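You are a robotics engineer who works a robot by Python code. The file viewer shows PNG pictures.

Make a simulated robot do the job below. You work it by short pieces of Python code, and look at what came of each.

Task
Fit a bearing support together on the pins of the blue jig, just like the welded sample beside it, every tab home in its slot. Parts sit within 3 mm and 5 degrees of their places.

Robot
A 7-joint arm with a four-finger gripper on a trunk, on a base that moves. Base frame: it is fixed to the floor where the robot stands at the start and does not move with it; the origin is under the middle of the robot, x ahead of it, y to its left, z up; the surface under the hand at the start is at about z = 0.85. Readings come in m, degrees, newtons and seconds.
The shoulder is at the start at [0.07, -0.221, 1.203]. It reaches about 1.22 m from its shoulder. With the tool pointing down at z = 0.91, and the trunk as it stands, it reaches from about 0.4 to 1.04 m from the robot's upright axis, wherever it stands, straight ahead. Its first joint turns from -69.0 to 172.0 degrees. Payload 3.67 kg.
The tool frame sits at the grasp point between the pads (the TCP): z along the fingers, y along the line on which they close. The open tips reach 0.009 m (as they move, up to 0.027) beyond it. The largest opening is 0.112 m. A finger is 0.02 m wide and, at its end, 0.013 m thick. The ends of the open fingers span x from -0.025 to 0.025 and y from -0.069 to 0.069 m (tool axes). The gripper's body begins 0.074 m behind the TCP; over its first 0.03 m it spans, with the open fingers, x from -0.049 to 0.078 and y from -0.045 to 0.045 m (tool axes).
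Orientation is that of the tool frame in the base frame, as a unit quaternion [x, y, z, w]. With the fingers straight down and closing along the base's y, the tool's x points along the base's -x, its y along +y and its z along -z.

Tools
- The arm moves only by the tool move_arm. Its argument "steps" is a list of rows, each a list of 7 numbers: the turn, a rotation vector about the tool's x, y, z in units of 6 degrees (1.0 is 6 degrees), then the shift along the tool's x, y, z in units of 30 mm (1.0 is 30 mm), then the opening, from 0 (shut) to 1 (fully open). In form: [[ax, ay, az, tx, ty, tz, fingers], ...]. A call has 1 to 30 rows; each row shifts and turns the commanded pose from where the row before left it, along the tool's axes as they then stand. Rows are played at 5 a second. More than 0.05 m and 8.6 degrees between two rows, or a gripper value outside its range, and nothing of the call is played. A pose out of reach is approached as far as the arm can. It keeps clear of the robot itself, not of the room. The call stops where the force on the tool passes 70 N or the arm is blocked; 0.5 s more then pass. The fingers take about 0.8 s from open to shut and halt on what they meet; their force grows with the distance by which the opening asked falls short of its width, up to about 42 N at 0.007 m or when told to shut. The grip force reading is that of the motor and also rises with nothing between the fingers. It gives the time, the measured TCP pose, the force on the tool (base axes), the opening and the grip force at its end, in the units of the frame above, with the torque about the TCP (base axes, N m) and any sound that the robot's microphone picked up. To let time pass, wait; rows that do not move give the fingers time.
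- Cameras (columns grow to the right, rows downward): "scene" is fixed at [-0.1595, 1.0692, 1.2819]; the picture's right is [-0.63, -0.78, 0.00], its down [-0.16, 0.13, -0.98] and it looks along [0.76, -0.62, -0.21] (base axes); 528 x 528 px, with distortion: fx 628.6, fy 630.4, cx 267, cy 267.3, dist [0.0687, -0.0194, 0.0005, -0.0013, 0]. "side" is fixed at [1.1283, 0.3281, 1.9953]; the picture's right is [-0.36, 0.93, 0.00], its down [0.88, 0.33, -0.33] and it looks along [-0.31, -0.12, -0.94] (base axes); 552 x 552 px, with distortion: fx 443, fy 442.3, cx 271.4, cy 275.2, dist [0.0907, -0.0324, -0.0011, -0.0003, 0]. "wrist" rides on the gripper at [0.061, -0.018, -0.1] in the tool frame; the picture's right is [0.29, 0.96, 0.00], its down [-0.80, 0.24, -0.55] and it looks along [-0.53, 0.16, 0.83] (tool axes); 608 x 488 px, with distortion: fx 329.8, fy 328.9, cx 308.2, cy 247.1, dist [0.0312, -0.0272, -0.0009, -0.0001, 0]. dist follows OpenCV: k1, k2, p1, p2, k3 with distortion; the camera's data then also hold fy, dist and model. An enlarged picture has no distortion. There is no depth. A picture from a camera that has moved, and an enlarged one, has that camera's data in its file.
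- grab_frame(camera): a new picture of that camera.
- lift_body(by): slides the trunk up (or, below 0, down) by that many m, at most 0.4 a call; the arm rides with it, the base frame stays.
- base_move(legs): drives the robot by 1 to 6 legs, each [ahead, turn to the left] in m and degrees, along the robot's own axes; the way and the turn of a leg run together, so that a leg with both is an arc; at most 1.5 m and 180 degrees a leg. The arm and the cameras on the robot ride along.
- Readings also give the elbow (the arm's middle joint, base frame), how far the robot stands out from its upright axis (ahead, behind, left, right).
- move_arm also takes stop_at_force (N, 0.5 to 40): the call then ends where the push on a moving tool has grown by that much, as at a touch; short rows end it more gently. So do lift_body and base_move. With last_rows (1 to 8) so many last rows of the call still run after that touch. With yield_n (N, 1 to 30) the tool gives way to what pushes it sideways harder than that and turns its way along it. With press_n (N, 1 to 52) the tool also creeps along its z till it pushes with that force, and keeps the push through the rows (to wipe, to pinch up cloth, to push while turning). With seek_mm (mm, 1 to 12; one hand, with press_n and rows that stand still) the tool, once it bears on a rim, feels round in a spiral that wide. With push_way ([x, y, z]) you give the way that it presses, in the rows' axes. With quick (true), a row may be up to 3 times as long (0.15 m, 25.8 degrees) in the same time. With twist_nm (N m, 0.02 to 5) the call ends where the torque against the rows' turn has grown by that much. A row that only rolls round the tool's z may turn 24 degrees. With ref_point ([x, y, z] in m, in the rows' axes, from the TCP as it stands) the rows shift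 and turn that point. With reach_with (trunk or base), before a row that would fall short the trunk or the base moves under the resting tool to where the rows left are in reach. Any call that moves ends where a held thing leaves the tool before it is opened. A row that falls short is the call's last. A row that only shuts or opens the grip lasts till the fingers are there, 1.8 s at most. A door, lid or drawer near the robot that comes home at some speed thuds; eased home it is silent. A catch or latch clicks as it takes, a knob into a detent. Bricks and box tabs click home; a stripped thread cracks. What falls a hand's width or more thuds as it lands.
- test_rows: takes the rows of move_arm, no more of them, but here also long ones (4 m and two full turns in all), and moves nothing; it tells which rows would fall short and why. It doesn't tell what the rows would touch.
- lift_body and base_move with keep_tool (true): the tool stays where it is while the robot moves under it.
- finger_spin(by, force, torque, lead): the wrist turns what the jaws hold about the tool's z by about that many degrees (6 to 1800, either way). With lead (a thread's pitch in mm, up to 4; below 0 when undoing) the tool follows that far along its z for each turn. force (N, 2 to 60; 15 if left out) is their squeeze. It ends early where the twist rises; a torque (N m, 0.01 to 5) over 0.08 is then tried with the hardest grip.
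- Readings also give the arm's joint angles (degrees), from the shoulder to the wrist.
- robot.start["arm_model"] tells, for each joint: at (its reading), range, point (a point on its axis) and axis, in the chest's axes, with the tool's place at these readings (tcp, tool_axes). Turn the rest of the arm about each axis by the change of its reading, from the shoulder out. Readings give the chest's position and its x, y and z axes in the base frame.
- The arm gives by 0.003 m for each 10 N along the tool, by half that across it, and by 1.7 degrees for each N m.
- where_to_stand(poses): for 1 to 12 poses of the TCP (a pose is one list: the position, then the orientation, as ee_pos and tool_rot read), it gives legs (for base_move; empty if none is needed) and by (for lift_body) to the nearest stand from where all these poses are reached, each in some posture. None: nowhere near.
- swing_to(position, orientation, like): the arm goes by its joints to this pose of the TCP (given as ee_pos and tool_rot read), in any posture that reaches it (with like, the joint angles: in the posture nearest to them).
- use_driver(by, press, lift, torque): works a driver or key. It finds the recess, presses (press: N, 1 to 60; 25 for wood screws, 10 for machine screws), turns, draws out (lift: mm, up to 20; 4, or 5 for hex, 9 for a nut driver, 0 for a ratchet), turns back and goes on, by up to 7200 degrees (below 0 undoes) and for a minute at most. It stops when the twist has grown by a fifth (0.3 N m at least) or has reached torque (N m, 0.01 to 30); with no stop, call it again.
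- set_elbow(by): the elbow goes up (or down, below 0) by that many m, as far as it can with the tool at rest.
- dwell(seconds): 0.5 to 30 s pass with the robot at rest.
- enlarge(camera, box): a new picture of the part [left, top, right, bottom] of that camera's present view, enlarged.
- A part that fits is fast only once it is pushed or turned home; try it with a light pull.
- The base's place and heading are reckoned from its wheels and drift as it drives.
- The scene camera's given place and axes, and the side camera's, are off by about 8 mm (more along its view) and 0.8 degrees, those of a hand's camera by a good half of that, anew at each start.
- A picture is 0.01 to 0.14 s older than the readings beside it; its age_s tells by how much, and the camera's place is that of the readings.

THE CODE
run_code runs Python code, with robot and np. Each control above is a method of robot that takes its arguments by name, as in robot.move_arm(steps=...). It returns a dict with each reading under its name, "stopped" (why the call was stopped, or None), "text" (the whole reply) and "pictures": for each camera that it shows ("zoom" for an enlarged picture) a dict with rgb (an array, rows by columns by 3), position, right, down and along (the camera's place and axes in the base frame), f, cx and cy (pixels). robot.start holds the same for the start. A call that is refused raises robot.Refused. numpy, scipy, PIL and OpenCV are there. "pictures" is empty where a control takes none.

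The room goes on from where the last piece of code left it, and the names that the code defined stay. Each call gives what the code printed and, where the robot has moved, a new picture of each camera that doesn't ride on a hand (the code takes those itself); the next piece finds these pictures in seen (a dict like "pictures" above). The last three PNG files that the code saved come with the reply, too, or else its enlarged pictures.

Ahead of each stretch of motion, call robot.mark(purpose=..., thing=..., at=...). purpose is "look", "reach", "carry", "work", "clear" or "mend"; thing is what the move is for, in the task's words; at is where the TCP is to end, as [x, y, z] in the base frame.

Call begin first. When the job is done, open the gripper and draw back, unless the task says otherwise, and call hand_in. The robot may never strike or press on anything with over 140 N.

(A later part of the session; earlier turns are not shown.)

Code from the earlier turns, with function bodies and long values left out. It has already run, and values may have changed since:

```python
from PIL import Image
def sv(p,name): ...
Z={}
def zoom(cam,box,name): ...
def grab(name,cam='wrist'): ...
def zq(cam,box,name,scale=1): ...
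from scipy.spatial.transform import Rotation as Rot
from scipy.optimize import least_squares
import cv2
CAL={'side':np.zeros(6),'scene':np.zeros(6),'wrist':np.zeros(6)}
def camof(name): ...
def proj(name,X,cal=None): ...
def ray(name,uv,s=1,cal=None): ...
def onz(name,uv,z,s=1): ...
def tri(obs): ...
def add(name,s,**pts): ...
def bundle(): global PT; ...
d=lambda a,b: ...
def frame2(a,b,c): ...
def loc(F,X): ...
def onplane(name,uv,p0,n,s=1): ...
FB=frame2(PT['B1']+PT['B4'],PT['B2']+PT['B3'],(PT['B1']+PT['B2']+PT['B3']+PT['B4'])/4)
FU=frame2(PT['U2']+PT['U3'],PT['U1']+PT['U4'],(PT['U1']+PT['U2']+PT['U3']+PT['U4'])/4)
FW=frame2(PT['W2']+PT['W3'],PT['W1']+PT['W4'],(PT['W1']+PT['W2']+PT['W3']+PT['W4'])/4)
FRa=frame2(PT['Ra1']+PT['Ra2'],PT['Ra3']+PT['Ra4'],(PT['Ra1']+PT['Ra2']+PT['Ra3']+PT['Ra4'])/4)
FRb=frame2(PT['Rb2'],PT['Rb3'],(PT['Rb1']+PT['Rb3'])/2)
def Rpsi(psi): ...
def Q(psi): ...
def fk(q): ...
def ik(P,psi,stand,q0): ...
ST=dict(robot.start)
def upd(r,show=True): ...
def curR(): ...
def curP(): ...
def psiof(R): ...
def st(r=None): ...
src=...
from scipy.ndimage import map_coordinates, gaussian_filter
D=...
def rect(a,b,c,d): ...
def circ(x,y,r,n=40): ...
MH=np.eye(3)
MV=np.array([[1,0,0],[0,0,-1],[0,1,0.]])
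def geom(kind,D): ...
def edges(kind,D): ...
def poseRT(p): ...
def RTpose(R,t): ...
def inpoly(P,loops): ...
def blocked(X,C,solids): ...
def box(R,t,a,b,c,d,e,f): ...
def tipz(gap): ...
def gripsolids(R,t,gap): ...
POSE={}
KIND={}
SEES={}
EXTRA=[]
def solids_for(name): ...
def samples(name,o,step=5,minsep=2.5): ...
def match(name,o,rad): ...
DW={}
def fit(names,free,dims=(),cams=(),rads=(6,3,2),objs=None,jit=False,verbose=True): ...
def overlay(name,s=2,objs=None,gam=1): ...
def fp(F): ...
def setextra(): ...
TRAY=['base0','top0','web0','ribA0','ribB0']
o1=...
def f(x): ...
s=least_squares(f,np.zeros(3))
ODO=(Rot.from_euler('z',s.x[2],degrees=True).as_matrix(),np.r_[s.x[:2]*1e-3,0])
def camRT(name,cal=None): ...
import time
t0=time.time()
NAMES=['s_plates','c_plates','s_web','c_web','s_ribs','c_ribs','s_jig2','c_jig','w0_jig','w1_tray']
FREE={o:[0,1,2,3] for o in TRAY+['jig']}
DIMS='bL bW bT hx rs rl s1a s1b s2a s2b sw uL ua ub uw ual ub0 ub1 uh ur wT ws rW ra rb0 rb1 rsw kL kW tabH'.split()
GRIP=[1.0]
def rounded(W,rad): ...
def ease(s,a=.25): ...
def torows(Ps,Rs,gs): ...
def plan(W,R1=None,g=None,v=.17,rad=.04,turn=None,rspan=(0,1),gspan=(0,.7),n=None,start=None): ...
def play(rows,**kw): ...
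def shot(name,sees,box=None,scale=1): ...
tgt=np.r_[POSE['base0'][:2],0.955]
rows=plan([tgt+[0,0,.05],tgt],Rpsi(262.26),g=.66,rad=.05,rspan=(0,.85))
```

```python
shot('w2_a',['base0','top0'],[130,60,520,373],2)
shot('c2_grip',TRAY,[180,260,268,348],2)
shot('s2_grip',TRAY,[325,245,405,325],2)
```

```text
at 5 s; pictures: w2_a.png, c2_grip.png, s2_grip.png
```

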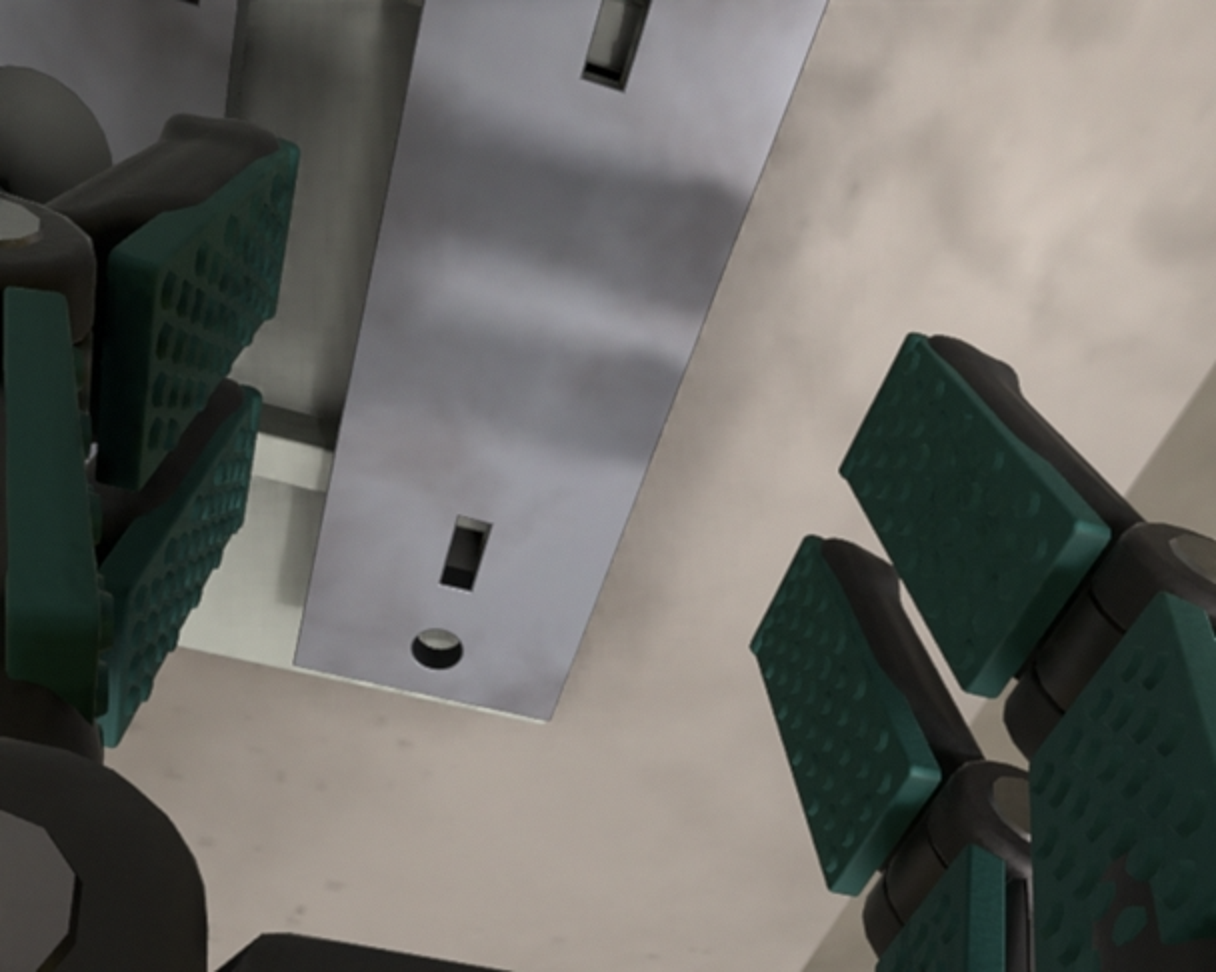

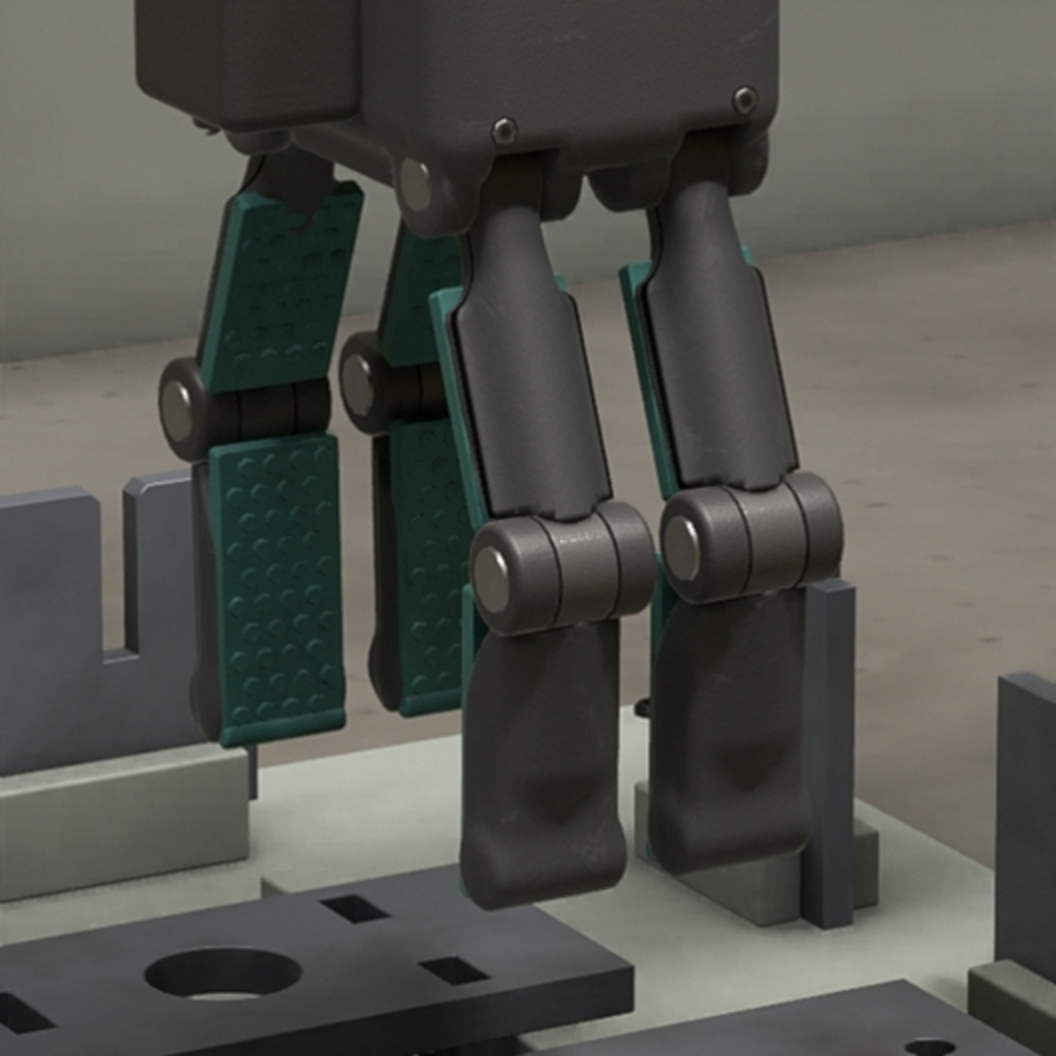

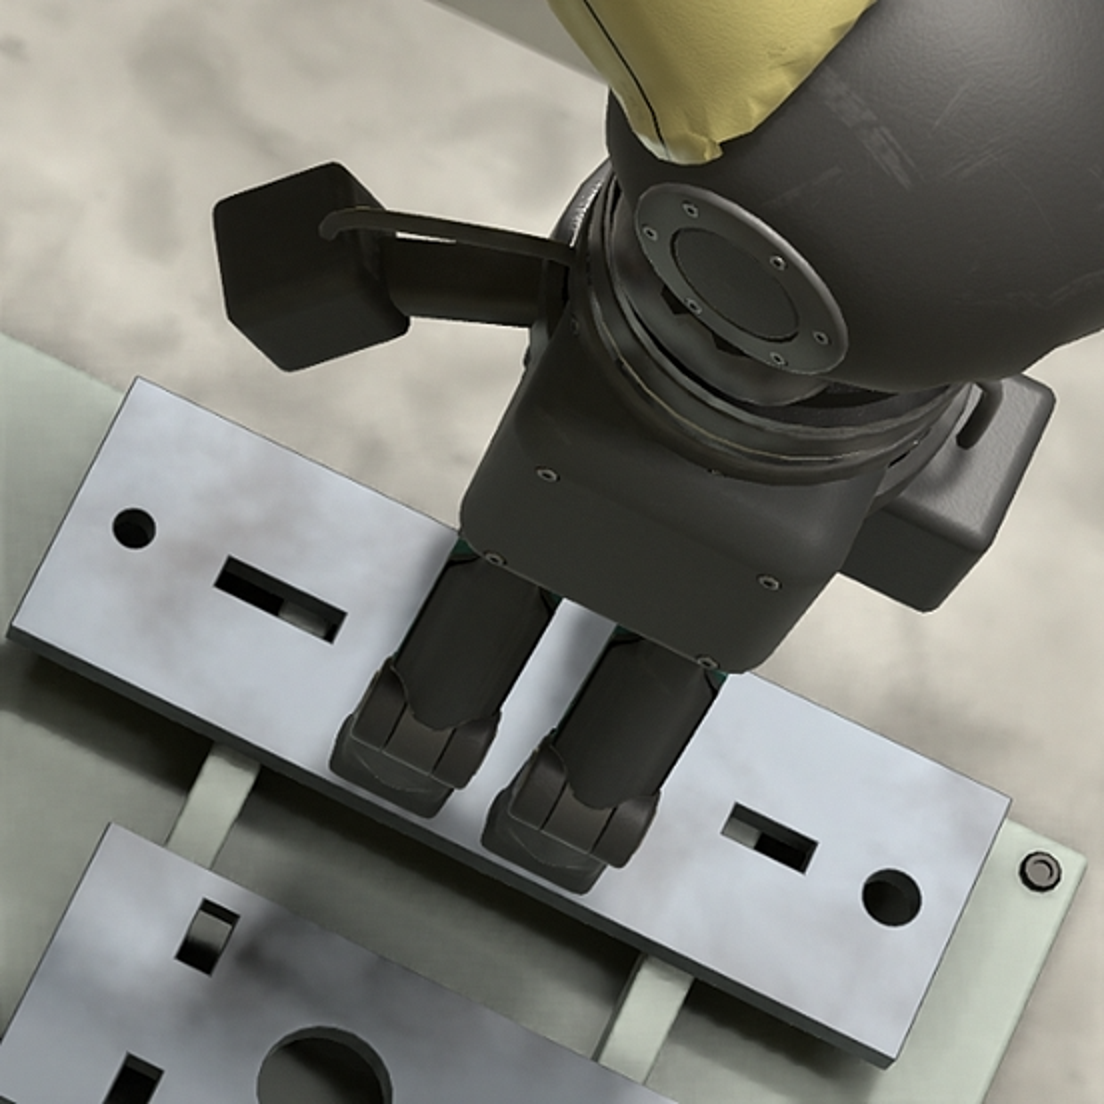

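```python
Z['w0']['hand']=Z['w0_jig']['hand']=(Rot.from_quat(robot.start['tool_rot']).as_matrix(),np.array(robot.start['ee_pos']),.112)
for n in('w0','w2'):
    R,t,_=Z[n]['hand']; camRT(n); print(R.T@(Z[n]['position']-t),Rot.from_matrix(R.T@Z[n]['_R']).as_euler('ZXY',degrees=True))
MOUNT=(R.T@Z['w2']['_R'],R.T@(Z['w2']['position']-t))
src2=r'''
def sid(name): return name.split('_')[0][1:]
def handRT(name,dw=None):
    dw=DW if dw is None else dw; p=Z[name]
    if name[0]=='w':
        if '_R' not in p:
            u,s,vt=np.linalg.svd(np.array([p['right'],p['down'],p['along']],float).T); p['_R']=u@vt
        R=p['_R']@MOUNT[0].T; t=np.asarray(p['position'])-R@MOUNT[1]
    else: R,t=p['hand'][:2]
    j=dw.get(sid(name))
    return (R,t) if j is None else (R@Rot.from_rotvec(j[:3]).as_matrix(),t+R@j[3:])
def camRT(name,cal=None):
    cal=cal or CAL; p=Z[name]; c=cal[camof(name)]
    if name[0]=='w':
        R,t=handRT(name,cal.get('_dw')); R,t=R@MOUNT[0],t+R@MOUNT[1]
    else:
        if '_R' not in p:
            u,s,vt=np.linalg.svd(np.array([p['right'],p['down'],p['along']],float).T); p['_R']=u@vt
        R,t=ODO[0]@p['_R'],ODO[0]@p['position']+ODO[1]
    return R@Rot.from_rotvec(c[:3]).as_matrix(), t+R@c[3:]
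def fit(names,free,dims=(),cams=(),rads=(6,3,2),objs=None,jit=False,verbose=True,pts=()):
    for rad in rads:
        Ms=[m for n in names for o in SEES[n] if (objs is None or o in objs) for m in [match(n,o,rad)] if m]
        stops=sorted({sid(n) for n in names if n[0]=='w'}|{sid(p[0]) for p in pts if p[1]=='hand'}) if jit else []
        def unpack(x):
            i=0;P=dict(POSE);d=dict(D);cal=dict(CAL);dw=dict(DW)
            for o,ix in free.items():
                P[o]=POSE[o].copy()
                for j in ix: P[o][j]+=x[i]*(1e-3 if j<3 else 1); i+=1
            for k in dims: d[k]=D[k]+x[i]; i+=1
            for c in cams: cal[c]=CAL[c]+x[i:i+6]*1e-3; i+=6
            for k in stops: dw[k]=DW.get(k,np.zeros(6))+x[i:i+6]*1e-3; i+=6
            return P,d,cal,dw
        def f(x,split=False):
            P,d,cal,dw=unpack(x); Ek={k:edges(k,d) for k in {KIND[m[1]] for m in Ms}}; r=[]; cc=dict(cal,_dw=dw)
            for n,o,I,S,uv,nn in Ms:
                R,t=poseRT(P[o]);E=Ek[KIND[o]]; X=(E[I,0]*(1-S[:,None])+E[I,1]*S[:,None])@R.T+t
                e=((proj(n,X,cc)-uv)*nn).sum(1)
                r.append(e if split else np.sign(e)*np.sqrt(np.log1p((e/(rad/4))**2))*rad/4/1.5)
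            for n,o,fn,uv,sg in pts:
                R,t=handRT(n,dw) if o=='hand' else poseRT(P[o])
                r.append((proj(n,np.array(fn(d))/1000@R.T+t,cc)-uv).ravel()/(1 if split else sg))
            if split: return r
            for c in cams:
                sc=.55 if c=='wrist' else 1.5; r+=[cal[c][:3]/(np.radians(.6)*sc),cal[c][3:]/(np.array([.006,.006,.009])*sc)]
            for k in stops: r.append(dw[k]/np.array([.001]*3+[.0003]*3))
            return np.concatenate(r+[x*0.02])
        nx=sum(len(v) for v in free.values())+len(dims)+6*len(cams)+6*len(stops)
        def jac(x):
            f0=f(x); return np.stack([(f(x+1e-4*e)-f0)/1e-4 for e in np.eye(nx)],1)
        s=least_squares(f,np.zeros(nx),jac=jac,method='lm',max_nfev=8); rs=f(s.x,True)
        P,d,cal,dw=unpack(s.x); POSE.update(P);D.update(d);CAL.update(cal);DW.update(dw)
    if verbose:
        print('; '.join('%s/%s n%d %.2f'%(m[0],m[1],len(e),np.median(np.abs(e))*1.48) for m,e in zip(Ms+list(pts),rs)))
        for o in free: print(o,POSE[o])
        if dims: print({k:round(float(D[k]),2) for k in dims})
        for c in cams: print(c,np.degrees(CAL[c][:3]),CAL[c][3:]*1000)
        for k in stops: print('stop',k,np.degrees(DW[k][:3]).round(2),(DW[k][3:]*1000).round(2))
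def solids_for(name):
    S=list(EXTRA)
    for o in SEES[name]:
        R,t=poseRT(POSE[o]); S+=[(R,t,s) for s in geom(KIND[o],D)]
    if 'hand' in Z[name]:
        h=Z[name]['hand']; G=gripsolids(*h)
        S+=G if name[0]!='w' else [box(*h[:2],-40,27,-47,47,-300,-87),box(*h[:2],-28,28,-34,-14,-100,-74),box(*h[:2],-28,28,14,34,-100,-74)]+G[2:]
    return S
'''
exec(src2)
exec(src[src.index('def samples'):src.index('def match')].replace("k=(uv[:,0]>6)&","Y=(X-C)@Rc; k=(np.hypot(Y[:,0],Y[:,1])<1.3*Y[:,2])&(uv[:,0]>6)&").replace("    I=np.array(I,int)","    if not I: return np.zeros(0,int),np.zeros(0),np.zeros((0,2)),np.zeros((0,2))\n    I=np.array(I,int)").replace("tg=(b-a)[I]/ln[I,None];","tg=proj(name,X+(E[I,1]-E[I,0])*1e-3)-uv; tg/=np.linalg.norm(tg,axis=1)[:,None]+1e-12;"))
DW.clear(); D.update(sx=19,sy=38,sz1=-125,sz2=-90,tz73=23,px1=25,px0=5)
U=lambda l,s=2:(np.array(l,float)+.5)/s-.5
def screws(l): return lambda d:[(a*d['sx'],b*d['sy'],d['sz%d'%c]) for a,b,c in l]
HP=[('s2_grip','hand',screws([(1,-1,1),(-1,-1,1),(1,-1,2),(-1,-1,2)]),U([(547,474),(768,582),(495,559),(707,662)]),.5),
('c2_grip','hand',screws([(-1,1,2),(1,1,2)]),U([(505,131),(745,100)]),.5),
('c2_grip','hand',lambda d:[(x,-36.45,d['tz73']) for x in(-d['px1'],-d['px0'],d['px0'])],U([(226,745),(346,724),(405,714)]),1.5),
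('w2_a','hand',lambda d:[(x,y,d['tz73']) for y in(-36.45,36.45) for x in(d['px1'],d['px0'],-d['px0'],-d['px1'])],U([(299,150),(274,316),(261,394),(243,525),(910,335),(840,471),(806,537),(751,648)]),1.5)]
TMP=[('w2_a','base0',lambda d:[(d['bL'],-d['bW'],0),(d['bL'],d['bW'],0),(d['hx'],0,0),(d['s1b'],-d['sw'],0),(d['s1b'],d['sw'],0)],U([(293,666),(551,721),(437,649),(581,80),(625,93)]),.5)]
HD=['sx','sy','sz1','sz2','tz73','px1','px0']
NAMES.remove('w0_jig')
fit(NAMES,FREE,HD,['side','scene','wrist'],rads=(3,),jit=True,pts=HP+TMP,verbose=False)
SEES['w2']=['base0','top0']; NAMES+=['w2','w2_a']
fit(NAMES,FREE,DIMS+HD,['side','scene','wrist'],rads=(3,2),jit=True,pts=HP); setextra()
overlay('w2')
```

```text
[ 0.0612 -0.0174 -0.1007] [ 73.1781 -33.5561   0.0101]
[ 0.0603 -0.0188 -0.1005] [ 73.2363 -33.6826   0.0851]
s_plates/base0 n473 0.46; s_plates/top0 n338 0.37; s_plates/ribA0 n27 0.62; c_plates/base0 n379 0.32; c_plates/top0 n259 0.22; c_plates/web0 n152 0.28; c_plates/ribA0 n56 0.39; c_plates/ribB0 n110 0.39; s_web/top0 n61 0.26; s_web/web0 n225 0.64; c_web/base0 n57 0.25; c_web/top0 n289 0.17; c_web/web0 n364 0.38; s_ribs/base0 n129 0.42; s_ribs/top0 n98 0.21; s_ribs/ribA0 n107 0.63; s_ribs/ribB0 n107 0.62; c_ribs/base0 n287 0.54; c_ribs/top0 n86 0.38; c_ribs/ribA0 n173 0.41; c_ribs/ribB0 n179 0.56; s_jig2/jig n170 0.10; c_jig/jig n131 0.69; w1_tray/base0 n308 0.31; w1_tray/top0 n254 0.24; w2/base0 n176 0.44; w2/top0 n81 0.21; w2_a/base0 n222 0.49; w2_a/top0 n15 0.17; s2_grip/hand n8 0.10; c2_grip/hand n4 0.05; c2_grip/hand n6 1.27; w2_a/hand n16 1.26
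base0 [ 0.7249  0.4323  0.8764 82.1594  0.      0.    ]
top0 [  0.8097   0.4285   0.8761 -97.8254   0.       0.    ]
web0 [  0.9249   0.4079   0.9209 -97.8415   0.       0.    ]
ribA0 [ 0.7337  0.3026  0.9142 -7.8118  0.      0.    ]
ribB0 [ 0.8431  0.2877  0.9137 -7.9716  0.      0.    ]
jig [ 0.7019  0.074   0.878  82.1944  0.      0.    ]
{'bL': 91.81, 'bW': 28.91, 'bT': 7.65, 'hx': 79.1, 'rs': 3.96, 'rl': 5.43, 's1a': -60.39, 's1b': -35.51, 's2a': 45.54, 's2b': 62.42, 'sw': 3.43, 'uL': 65.82, 'ua': -27.99, 'ub': 39.99, 'uw': 3.61, 'ual': 9.6, 'ub0': 10.48, 'ub1': 23.52, 'uh': 8.09, 'ur': 12.41, 'wT': 2.82, 'ws': 3.38, 'rW': 28.02, 'ra': 8.91, 'rb0': 11.32, 'rb1': 22.76, 'rsw': 3.32, 'kL': 99.65, 'kW': 23.34, 'tabH': 7.65, 'sx': 18.99, 'sy': 41.07, 'sz1': -129.33, 'sz2': -87.51, 'tz73': 21.75, 'px1': 24.72, 'px0': 5.17}
side [0.5204 0.3079 0.2663] [ 9.2122  4.0527 -1.8604]
scene [-0.9399  0.6521 -0.8146] [ 1.5605 -6.0307 21.1589]
wrist [-0.2012  0.3711  0.4135] [-0.6267  2.8907  5.8425]
stop 1 [-0.01 -0.02  0.01] [-0.12 -0.05 -0.03]
stop 2 [-0.05  0.03 -0.  ] [0.03 0.13 0.03]
at 5 s; pictures: w2_o.png
```

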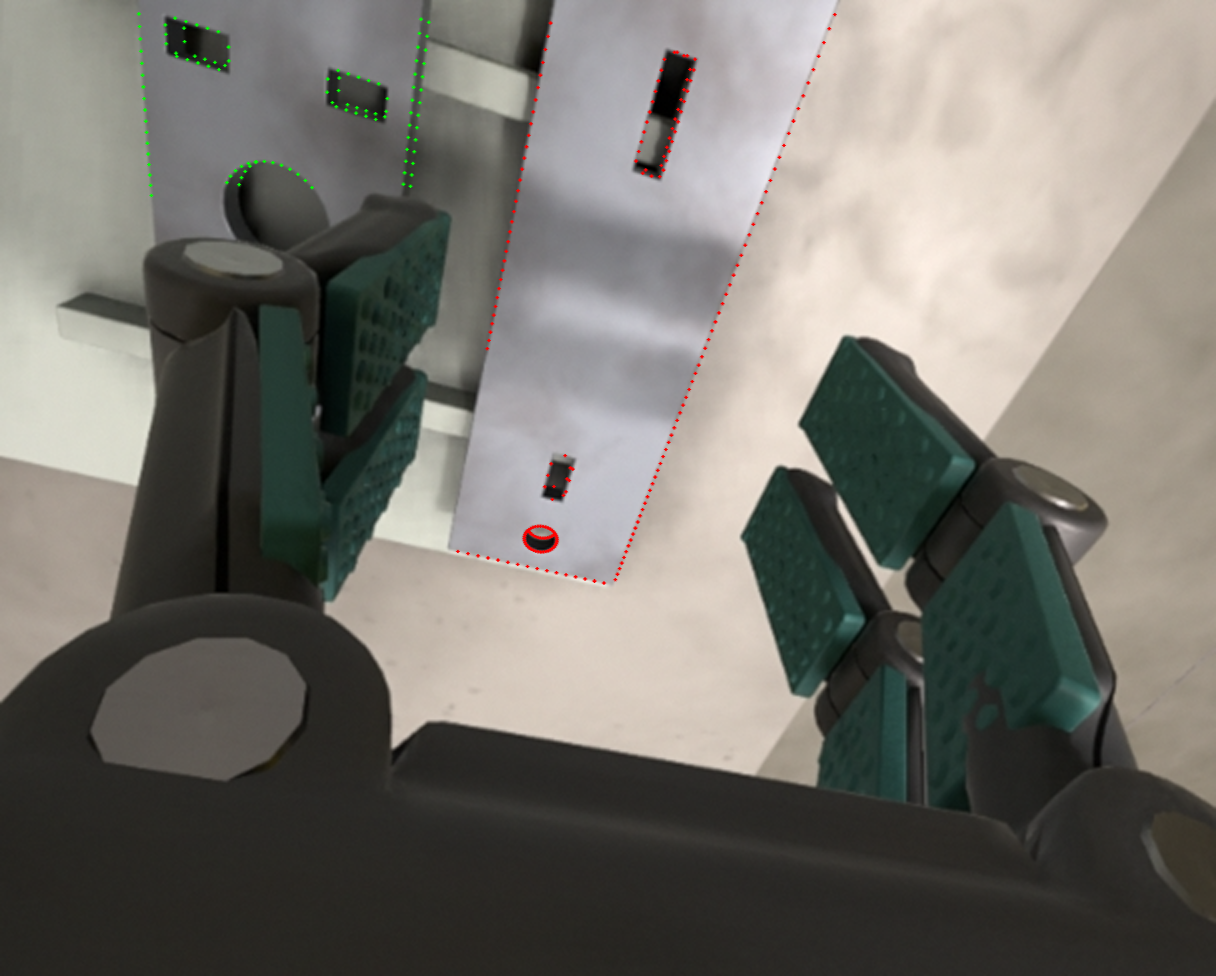

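```python
tgt=np.r_[POSE['base0'][:2],0.888]
robot.mark(purpose='reach',thing='base plate',at=list(tgt))
r=play(plan([tgt+[0,0,.03],tgt],Rpsi(262.16),v=.09)); print(tgt)
assert r['stopped'] is None and np.linalg.norm(r['contact_force'])<4
r=play([[0,0,0,0,0,0,.54],[0,0,0,0,0,0,.40]])
shot('w3',['base0','top0']); shot('c3_a',TRAY,[160,280,280,400],2); shot('s3_a',TRAY,[316,255,406,345],2)
R,t,_=Z['w3']['hand']; camRT('w3'); print(R.T@(Z['w3']['position']-t),Rot.from_matrix(R.T@Z['w3']['_R']).as_euler('ZXY',degrees=True))
```

```text
t 6.1 pos [0.7244 0.4318 0.8903] psi 262.62 ztilt [-0.08  0.09] F [0.0, -1.1, -1.0] T [0.03, -0.01, -0.03] gap 0.0729 grip 0.0 stop None
   q [117.5, -2.4, 28.4, 78.3, -33.4, -47.2, -14.4]
   > joints allow a turn about the tool's z of: [120.0, -170.0]
[0.7249 0.4323 0.888 ]
t 7.6 pos [0.7257 0.4326 0.8894] psi 262.62 ztilt [-0.08  0.09] F [0.0, -2.4, 0.0] T [0.31, 0.13, 0.03] gap 0.058 grip 41.6 stop None
   q [117.5, -2.4, 28.4, 78.3, -33.4, -47.2, -14.4]
   > mean force: [0.19, -0.38, 0.1]
   > joints allow a turn about the tool's z of: [120.0, -170.0]
[ 0.0621 -0.0164 -0.1014] [ 73.4574 -33.5819   0.0587]
at 8 s; pictures: scene, side, w3.png, c3_a.png, s3_a.png
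```

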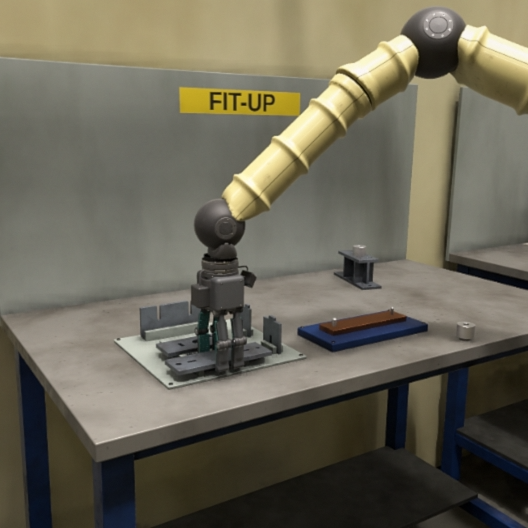

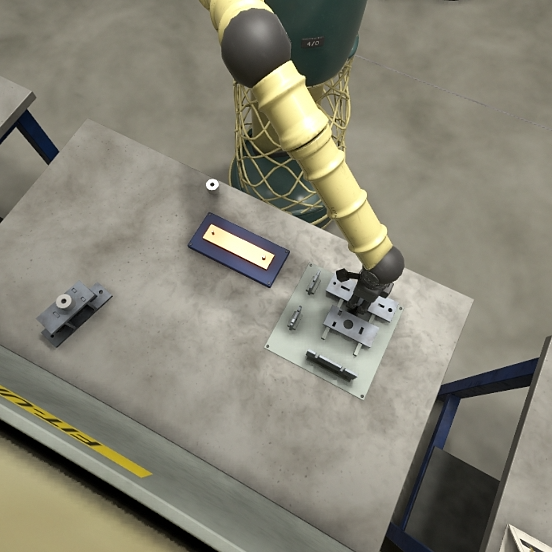

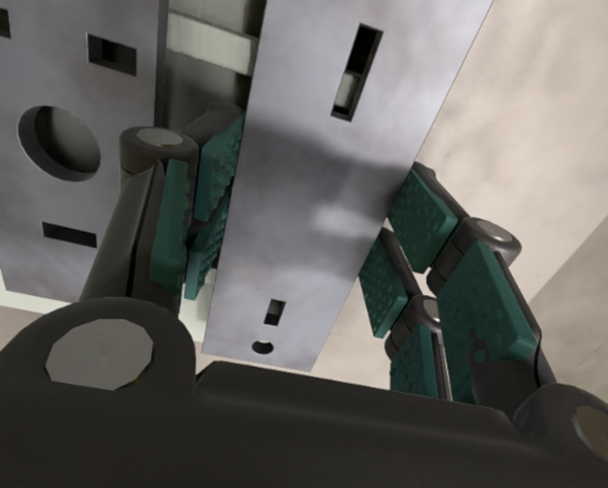

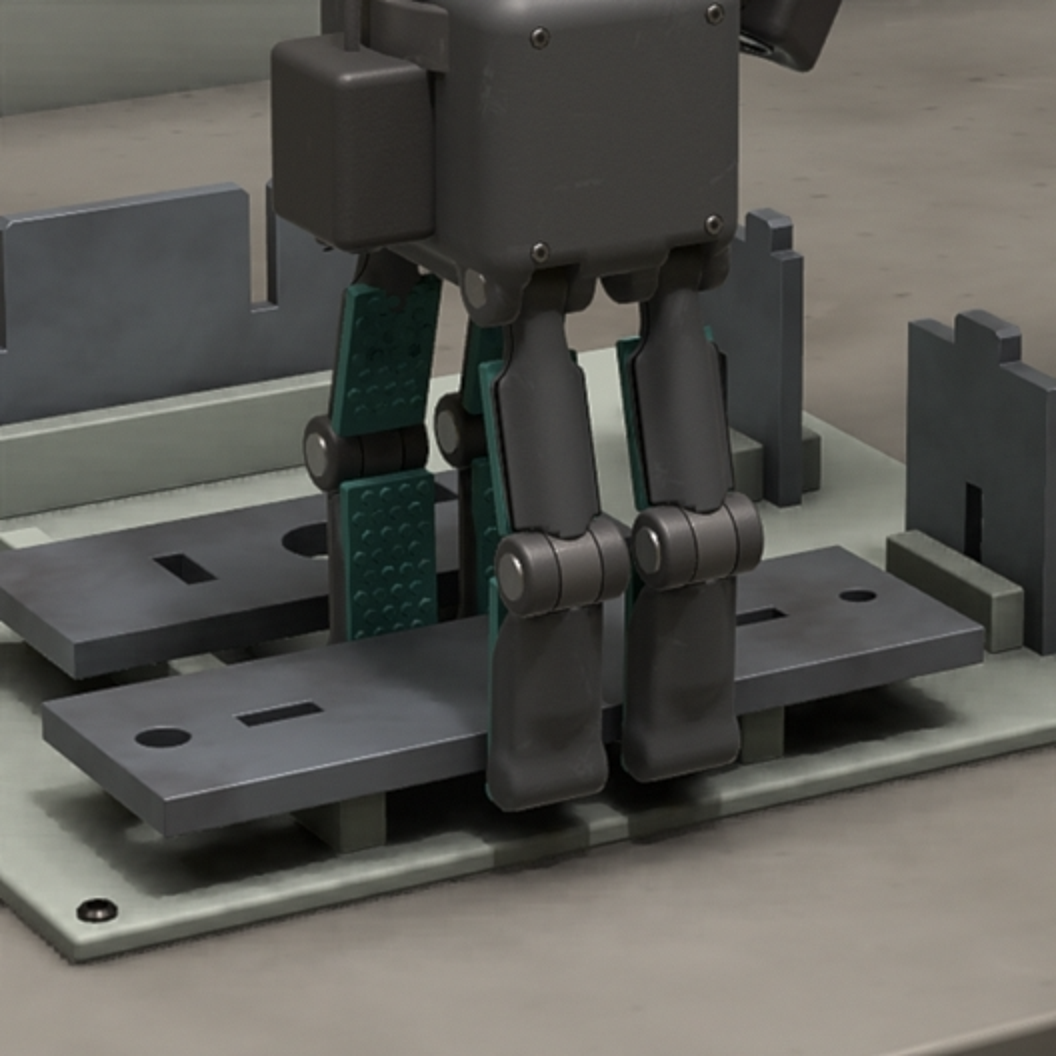

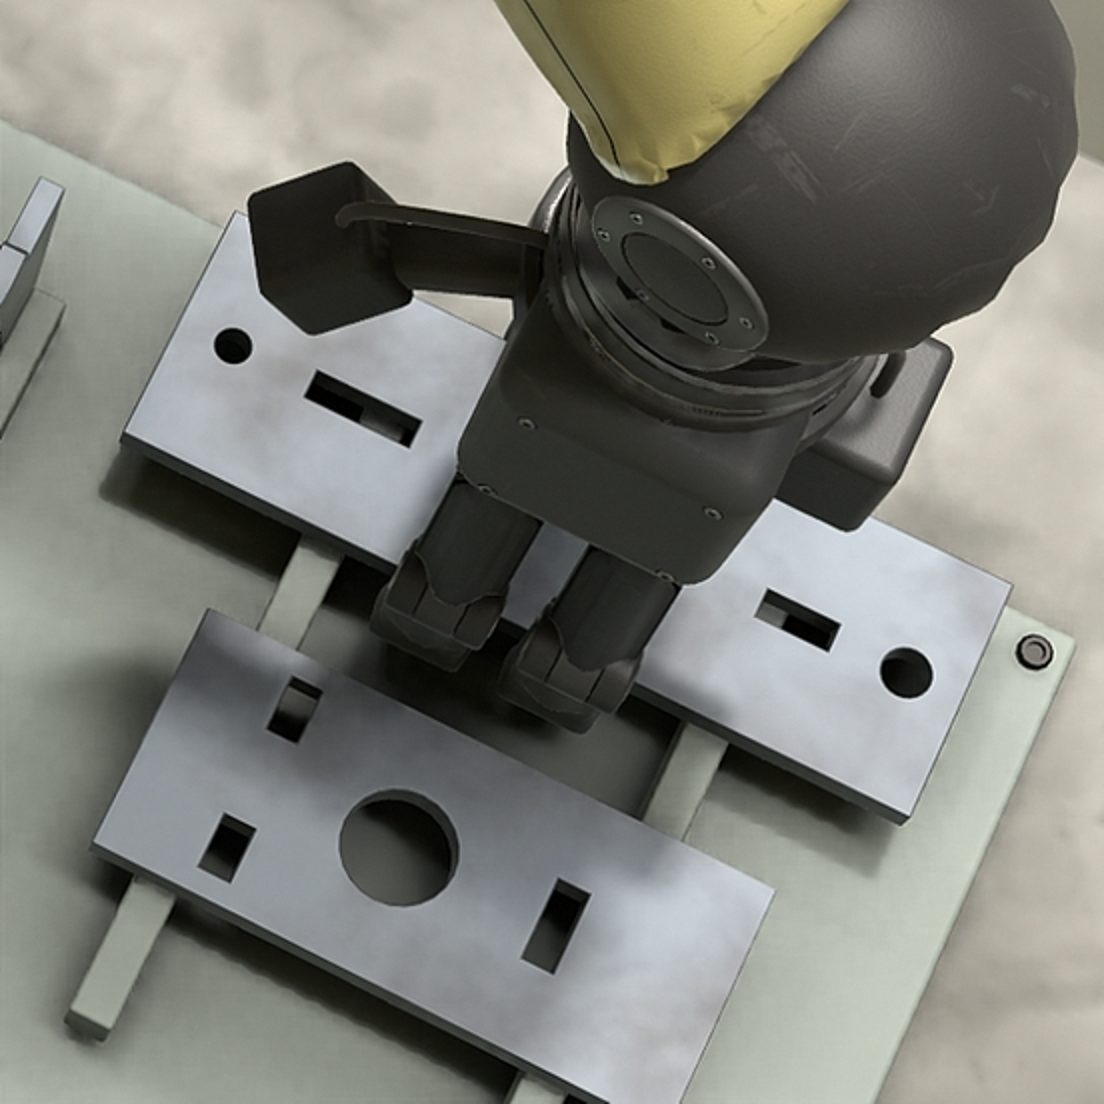

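```python
HP+=[('s3_a','hand',screws([(1,-1,1),(-1,-1,1),(1,-1,2),(-1,-1,2)]),U([(527,424),(713,514),(487,490),(667,577)]),.5),
('c3_a','hand',screws([(-1,1,1),(1,1,1),(-1,1,2),(1,1,2)]),U([(540,38),(714,14),(540,251),(713,224)]),.5)]
exec(src2.replace("[.001]*3+[.0003]*3","[.0025]*3+[.0006]*3"))
POSE['base3']=POSE['base0'].copy();KIND['base3']='base'
for n in('w3','c3_a','s3_a'): SEES[n]=['base3']+[o for o in SEES[n] if o!='base0']
fit(['c3_a','s3_a','w3'],{'base3':range(6)},jit=True,pts=HP[-2:],rads=(8,4,2))
NAMES+=['w3','c3_a','s3_a']; FREE['base3']=range(6)
fit(NAMES,FREE,DIMS+HD,['side','scene','wrist'],rads=(2.5,),jit=True,pts=HP,verbose=False); setextra()
for o in FREE: print(o,POSE[o])
print(CAL,DW,D['hx'])
for n in('w2','w3'):
    R,t=handRT(n); print(t,psiof(R),np.degrees(R[:2,2]))
```

```text
c3_a/base3 n288 0.41; c3_a/top0 n106 0.20; c3_a/web0 n41 0.58; c3_a/ribA0 n65 0.31; c3_a/ribB0 n21 0.30; s3_a/base3 n248 0.51; s3_a/top0 n296 0.70; s3_a/ribA0 n22 0.36; w3/base3 n209 0.59; w3/top0 n58 0.99; s3_a/hand n8 0.52; c3_a/hand n8 0.39
base3 [ 0.724   0.4329  0.8765 82.2091  0.0395  0.0187]
stop 3 [ 0.52 -0.09  0.11] [ 0.63 -0.17  0.08]
base0 [ 0.7248  0.4328  0.8768 82.1341  0.      0.    ]
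top0 [  0.8095   0.4289   0.8764 -97.8425   0.       0.    ]
web0 [  0.9247   0.4082   0.9212 -97.8582   0.       0.    ]
ribA0 [ 0.7335  0.3032  0.9146 -7.8779  0.      0.    ]
ribB0 [ 0.8428  0.2881  0.9141 -8.0204  0.      0.    ]
jig [ 0.7016  0.075   0.8784 82.1681  0.      0.    ]
base3 [ 0.7239  0.4334  0.8769 82.2157  0.0189  0.0148]
{'side': array([ 0.0101,  0.0083,  0.0049,  0.0066,  0.0052, -0.001 ]), 'scene': array([-0.0163,  0.0126, -0.0143, -0.0002, -0.006 ,  0.0217]), 'wrist': array([-0.0048,  0.0066,  0.0082, -0.0008,  0.0029,  0.0056])} {'1': array([-0.001 ,  0.0003, -0.0007, -0.0002,  0.0001,  0.0001]), '2': array([-0.0046,  0.0002, -0.0009, -0.0002,  0.0001, -0.0001]), '3': array([ 0.0051, -0.0021,  0.0012,  0.0003,  0.    ,  0.    ])} 79.03442678519063
[0.7227 0.4312 0.954 ] 262.0995681596299 [-0.2002 -0.2203]
[0.7233 0.4307 0.8902] 262.3146007908914 [0.2692 0.0723]
at 8 s; pictures: none, as the robot has not moved
```

```python
R3,t3=handRT('w3')
def goal(obj,want,R,t):
    """hand pose that brings obj (held with hand at R,t) to pose want"""
    Ro,to=poseRT(POSE[obj]); Rw,tw=poseRT(want); dR=Rw@Ro.T
    return dR@R, tw+dR@(t-to)
want=POSE['jig']+[0,0,0.0165+0.008+0.0077,0,0,0]
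Rg,tg=goal('base3',want,R3,t3); print(tg,psiof(Rg))
rows=plan([np.r_[t3[:2],0.99],np.r_[tg[0],tg[1]+.0,0.98],tg],Rg,start=(t3,R3),rad=.05,v=.16)
print(len(rows),robot.test_rows(steps=rows)['text'])
robot.mark(purpose='carry',thing='base plate',at=list(tg-[0,0,.0245]))
r=play(rows)
shot('w4',['base4','jig']); shot('c4_a',['base4','jig'],[302,235,422,355],2); shot('s4_a',['base4','jig'],[186,185,286,285],2)
```

```text
[0.701  0.0723 0.9239] 262.267084258456
20 every row is in reach
t 12.0 pos [0.703  0.0741 0.923 ] psi 262.46 ztilt [-0.06  0.25] F [-0.1, 0.4, -5.5] T [0.04, -0.02, -0.01] gap 0.058 grip 41.6 stop None
   q [138.3, 20.6, 9.9, 116.5, -46.4, -30.8, -18.9]
   > joints allow a turn about the tool's z of: [220.0, -170.0]
at 12 s; pictures: scene, side, w4.png, c4_a.png, s4_a.png
```

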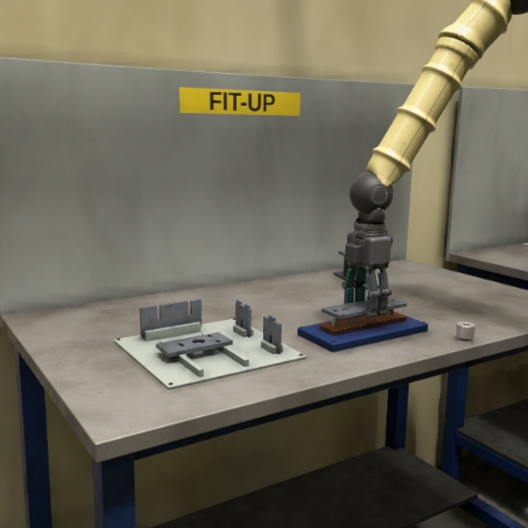

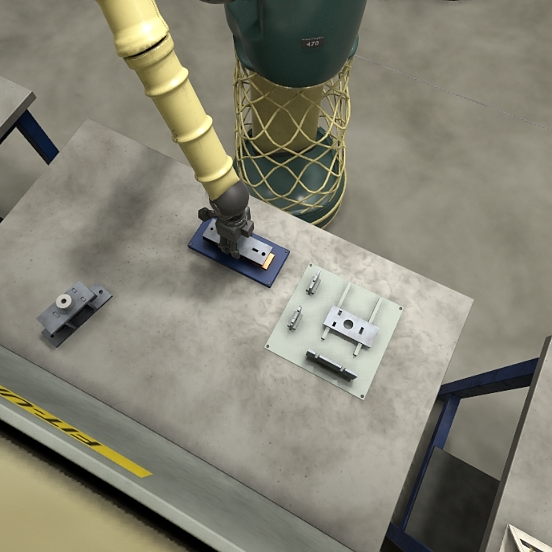

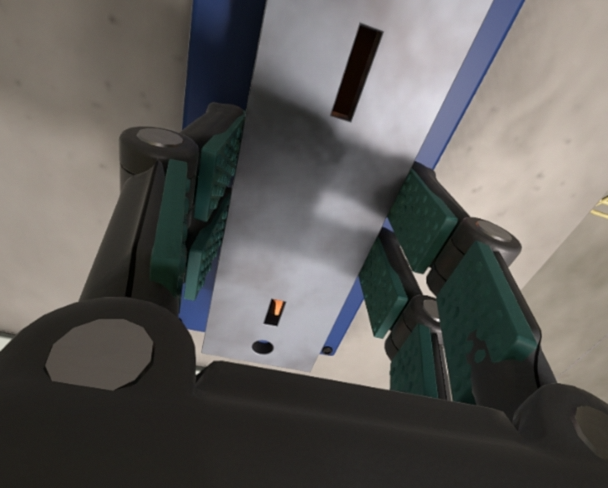

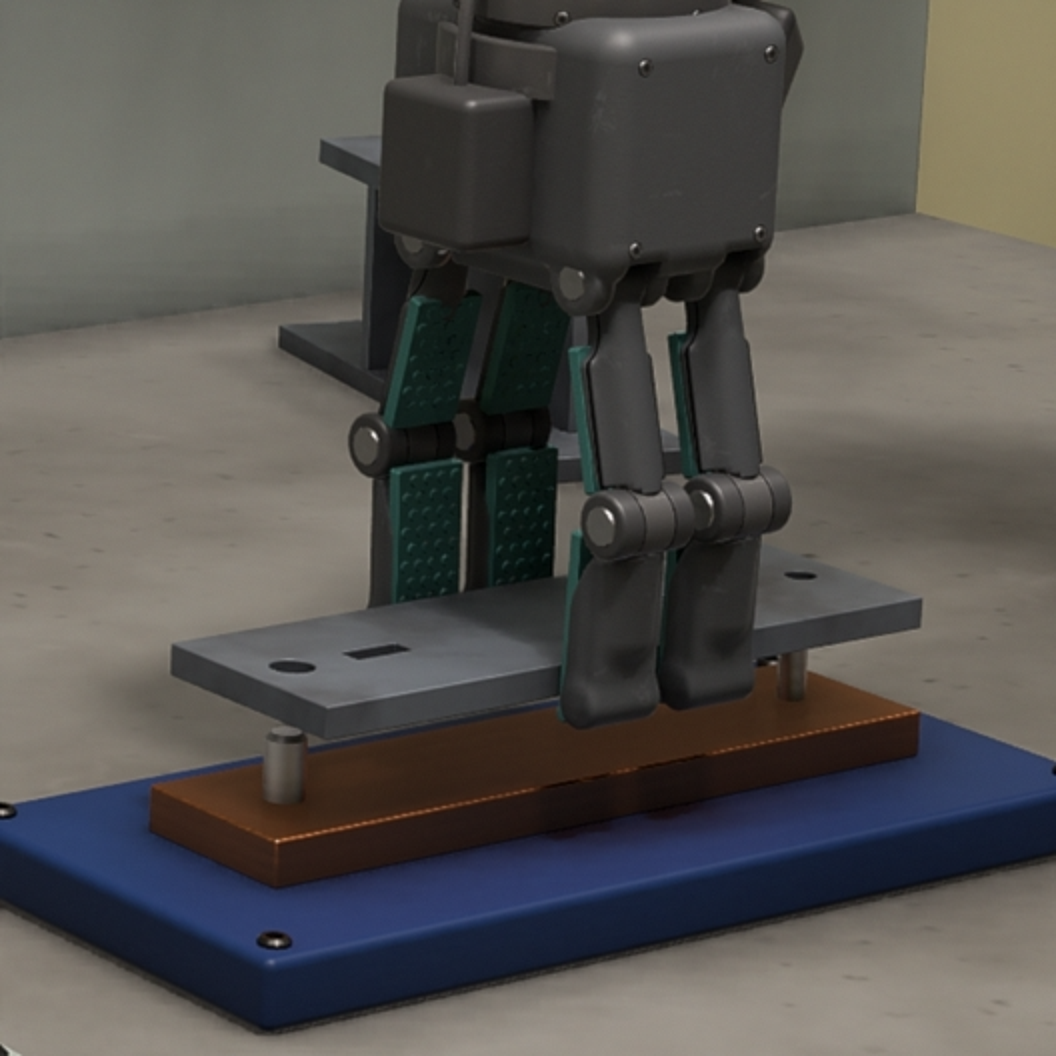

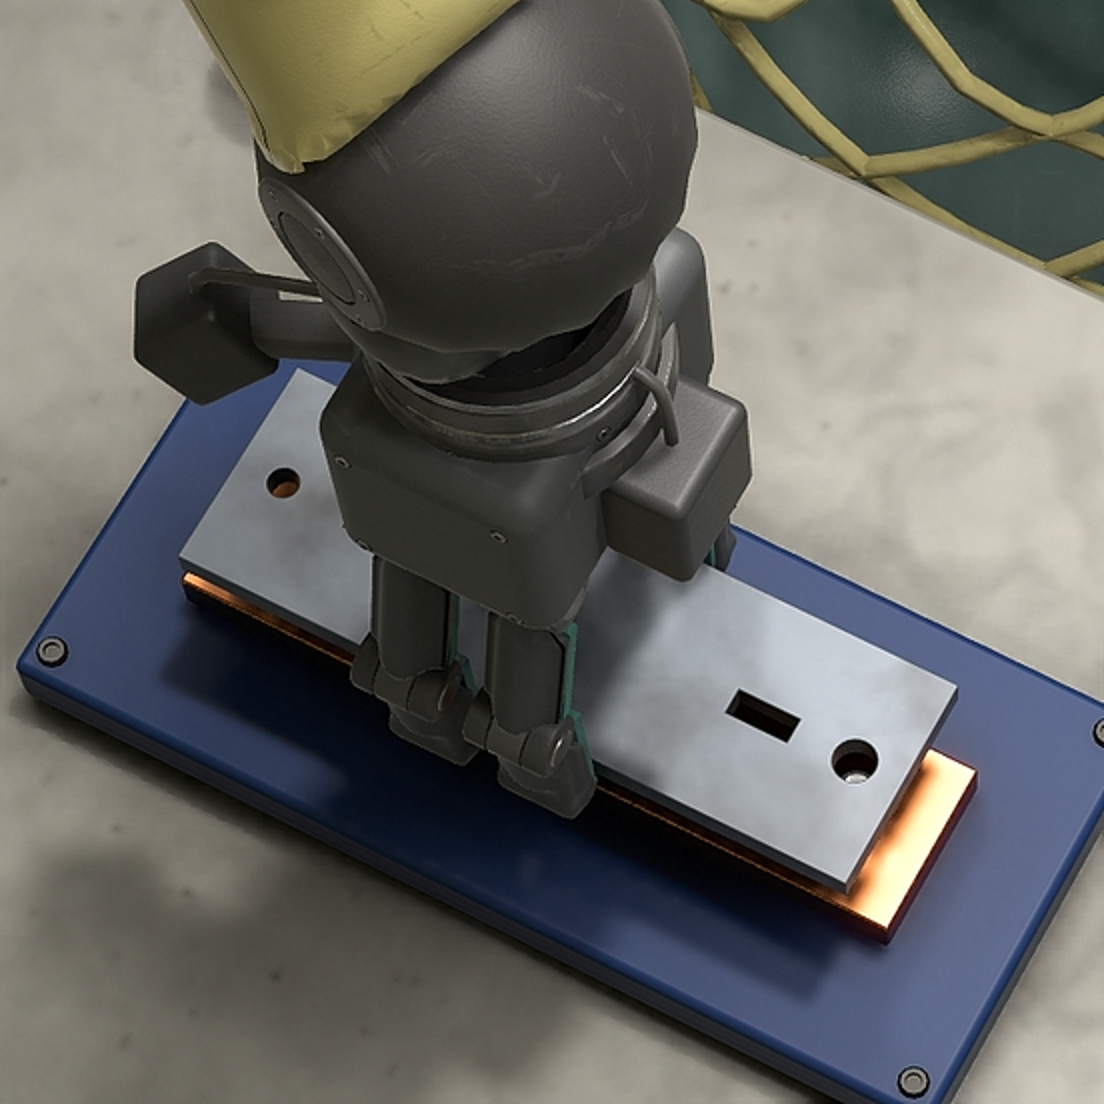

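```python
HP+=[('s4_a','hand',screws([(1,-1,1),(-1,-1,1),(1,-1,2),(-1,-1,2)]),U([(343,462),(498,537),(364,544),(514,618)]),.5),
('c4_a','hand',screws([(-1,1,1),(1,1,1),(-1,1,2),(1,1,2)]),U([(645,67),(771,53),(635,249),(760,233)]),.5)]
JP=[('s_jig2','jig',lambda d:[(-d['hx'],0,d['pH']),(d['hx'],0,d['pH'])],U([(286,354),(797,604)]),.3),
('c_jig','jig',lambda d:[(-d['hx'],0,d['pH']),(d['hx'],0,d['pH'])],U([(734,357),(298,438)]),.5)]
POSE['base4']=want.copy();KIND['base4']='base'
fit(['c4_a','s4_a'],{'base4':range(6)},objs=['base4'],rads=(10,6,3,2))
fit(['w4'],{},objs=['base4'],rads=(10,5,2),jit=True,pts=HP[-2:])
NAMES+=['w4','c4_a','s4_a']; FREE['base4']=range(6)
fit(NAMES,FREE,DIMS+HD+['pH'],['side','scene','wrist'],rads=(2.5,2),jit=True,pts=HP+JP); setextra()
def rel(a,b):
    Ra,ta=poseRT(POSE[a]);Rb,tb=poseRT(POSE[b]); p=RTpose(Rb.T@Ra,Rb.T@(ta-tb)*1000); return p.round(2)
print(rel('base4','jig'))
overlay('c4_a');overlay('s4_a')
```

```text
c4_a/base4 n218 0.53; s4_a/base4 n227 0.26
base4 [ 0.7016  0.0746  0.9101 82.3029 -0.1859 -0.0528]
w4/base4 n191 1.23; s4_a/hand n8 0.60; c4_a/hand n8 0.62
stop 4 [-0.17  0.01  0.26] [0.65 1.   0.23]
s_plates/base0 n473 0.45; s_plates/top0 n340 0.37; s_plates/ribA0 n25 0.60; c_plates/base0 n377 0.33; c_plates/top0 n260 0.21; c_plates/web0 n150 0.26; c_plates/ribA0 n53 0.35; c_plates/ribB0 n108 0.39; s_web/top0 n61 0.34; s_web/web0 n223 0.65; c_web/base0 n57 0.24; c_web/top0 n289 0.18; c_web/web0 n356 0.38; s_ribs/base0 n129 0.43; s_ribs/top0 n96 0.44; s_ribs/ribA0 n107 0.62; s_ribs/ribB0 n111 0.62; c_ribs/base0 n288 0.55; c_ribs/top0 n86 0.38; c_ribs/ribA0 n166 0.42; c_ribs/ribB0 n173 0.56; s_jig2/jig n170 0.23; c_jig/jig n134 0.51; w1_tray/base0 n308 0.31; w1_tray/top0 n256 0.29; w2/base0 n176 0.44; w2/top0 n77 0.29; w2_a/base0 n222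 0.54; w2_a/top0 n14 0.25; w3/base3 n197 0.43; w3/top0 n64 1.29; c3_a/base3 n288 0.44; c3_a/top0 n106 0.26; c3_a/web0 n38 0.50; c3_a/ribA0 n65 0.25; c3_a/ribB0 n21 0.34; s3_a/base3 n249 0.43; s3_a/top0 n295 0.53; s3_a/ribA0 n22 0.29; w4/base4 n185 0.39; c4_a/base4 n221 0.35; c4_a/jig n130 0.78; s4_a/base4 n227 0.24; s4_a/jig n69 1.55; s2_grip/hand n8 0.11; c2_grip/hand n4 0.17; c2_grip/hand n6 1.84; w2_a/hand n16 1.37; s3_a/hand n8 0.33; c3_a/hand n8 0.34; s4_a/hand n8 0.33; c4_a/hand n8 0.07; s_jig2/jig n4 0.32; c_jig/jig n4 0.53
base0 [ 0.7247  0.433   0.8772 82.2816  0.      0.    ]
top0 [  0.8092   0.4292   0.8768 -97.6917   0.       0.    ]
web0 [  0.9243   0.4087   0.9216 -97.7502   0.       0.    ]
ribA0 [ 0.7335  0.3036  0.915  -7.7645  0.      0.    ]
ribB0 [ 0.8425  0.2888  0.9145 -7.9377  0.      0.    ]
jig [ 0.7027  0.0758  0.8788 82.3225  0.      0.    ]
base3 [ 0.7239  0.4336  0.8773 82.3626  0.0074  0.0245]
base4 [ 0.7026  0.0753  0.9105 82.4484 -0.253  -0.0695]
{'bL': 91.6, 'bW': 28.84, 'bT': 7.64, 'hx': 78.84, 'rs': 3.94, 'rl': 5.43, 's1a': -60.27, 's1b': -35.45, 's2a': 45.41, 's2b': 62.12, 'sw': 3.44, 'uL': 65.69, 'ua': -27.95, 'ub': 39.93, 'uw': 3.67, 'ual': 9.58, 'ub0': 10.35, 'ub1': 23.42, 'uh': 8.14, 'ur': 12.45, 'wT': 2.81, 'ws': 3.38, 'rW': 27.93, 'ra': 9.05, 'rb0': 10.97, 'rb1': 23.06, 'rsw': 3.29, 'kL': 99.28, 'kW': 23.42, 'tabH': 7.62, 'sx': 18.99, 'sy': 40.38, 'sz1': -128.95, 'sz2': -87.24, 'tz73': 21.23, 'px1': 24.72, 'px0': 5.16, 'pH': 16.52}
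side [0.5449 0.4707 0.1336] [7.1492 5.0028 1.1509]
scene [-0.915   0.6481 -0.856 ] [ 0.9491 -5.8081 22.9739]
wrist [-0.2415  0.4803  0.3697] [-0.981   3.0947  5.4908]
stop 1 [-0.01  0.01 -0.02] [-0.55 -0.1   0.19]
stop 2 [-0.27 -0.03 -0.07] [-0.27  0.15 -0.12]
stop 3 [ 0.28 -0.12  0.02] [ 0.3   0.09 -0.17]
stop 4 [-0.22  0.05 -0.02] [0.15 0.29 0.11]
[-0.5   0.08 31.67  0.13 -0.25 -0.07]
at 12 s; pictures: c4_a_o.png, s4_a_o.png
```

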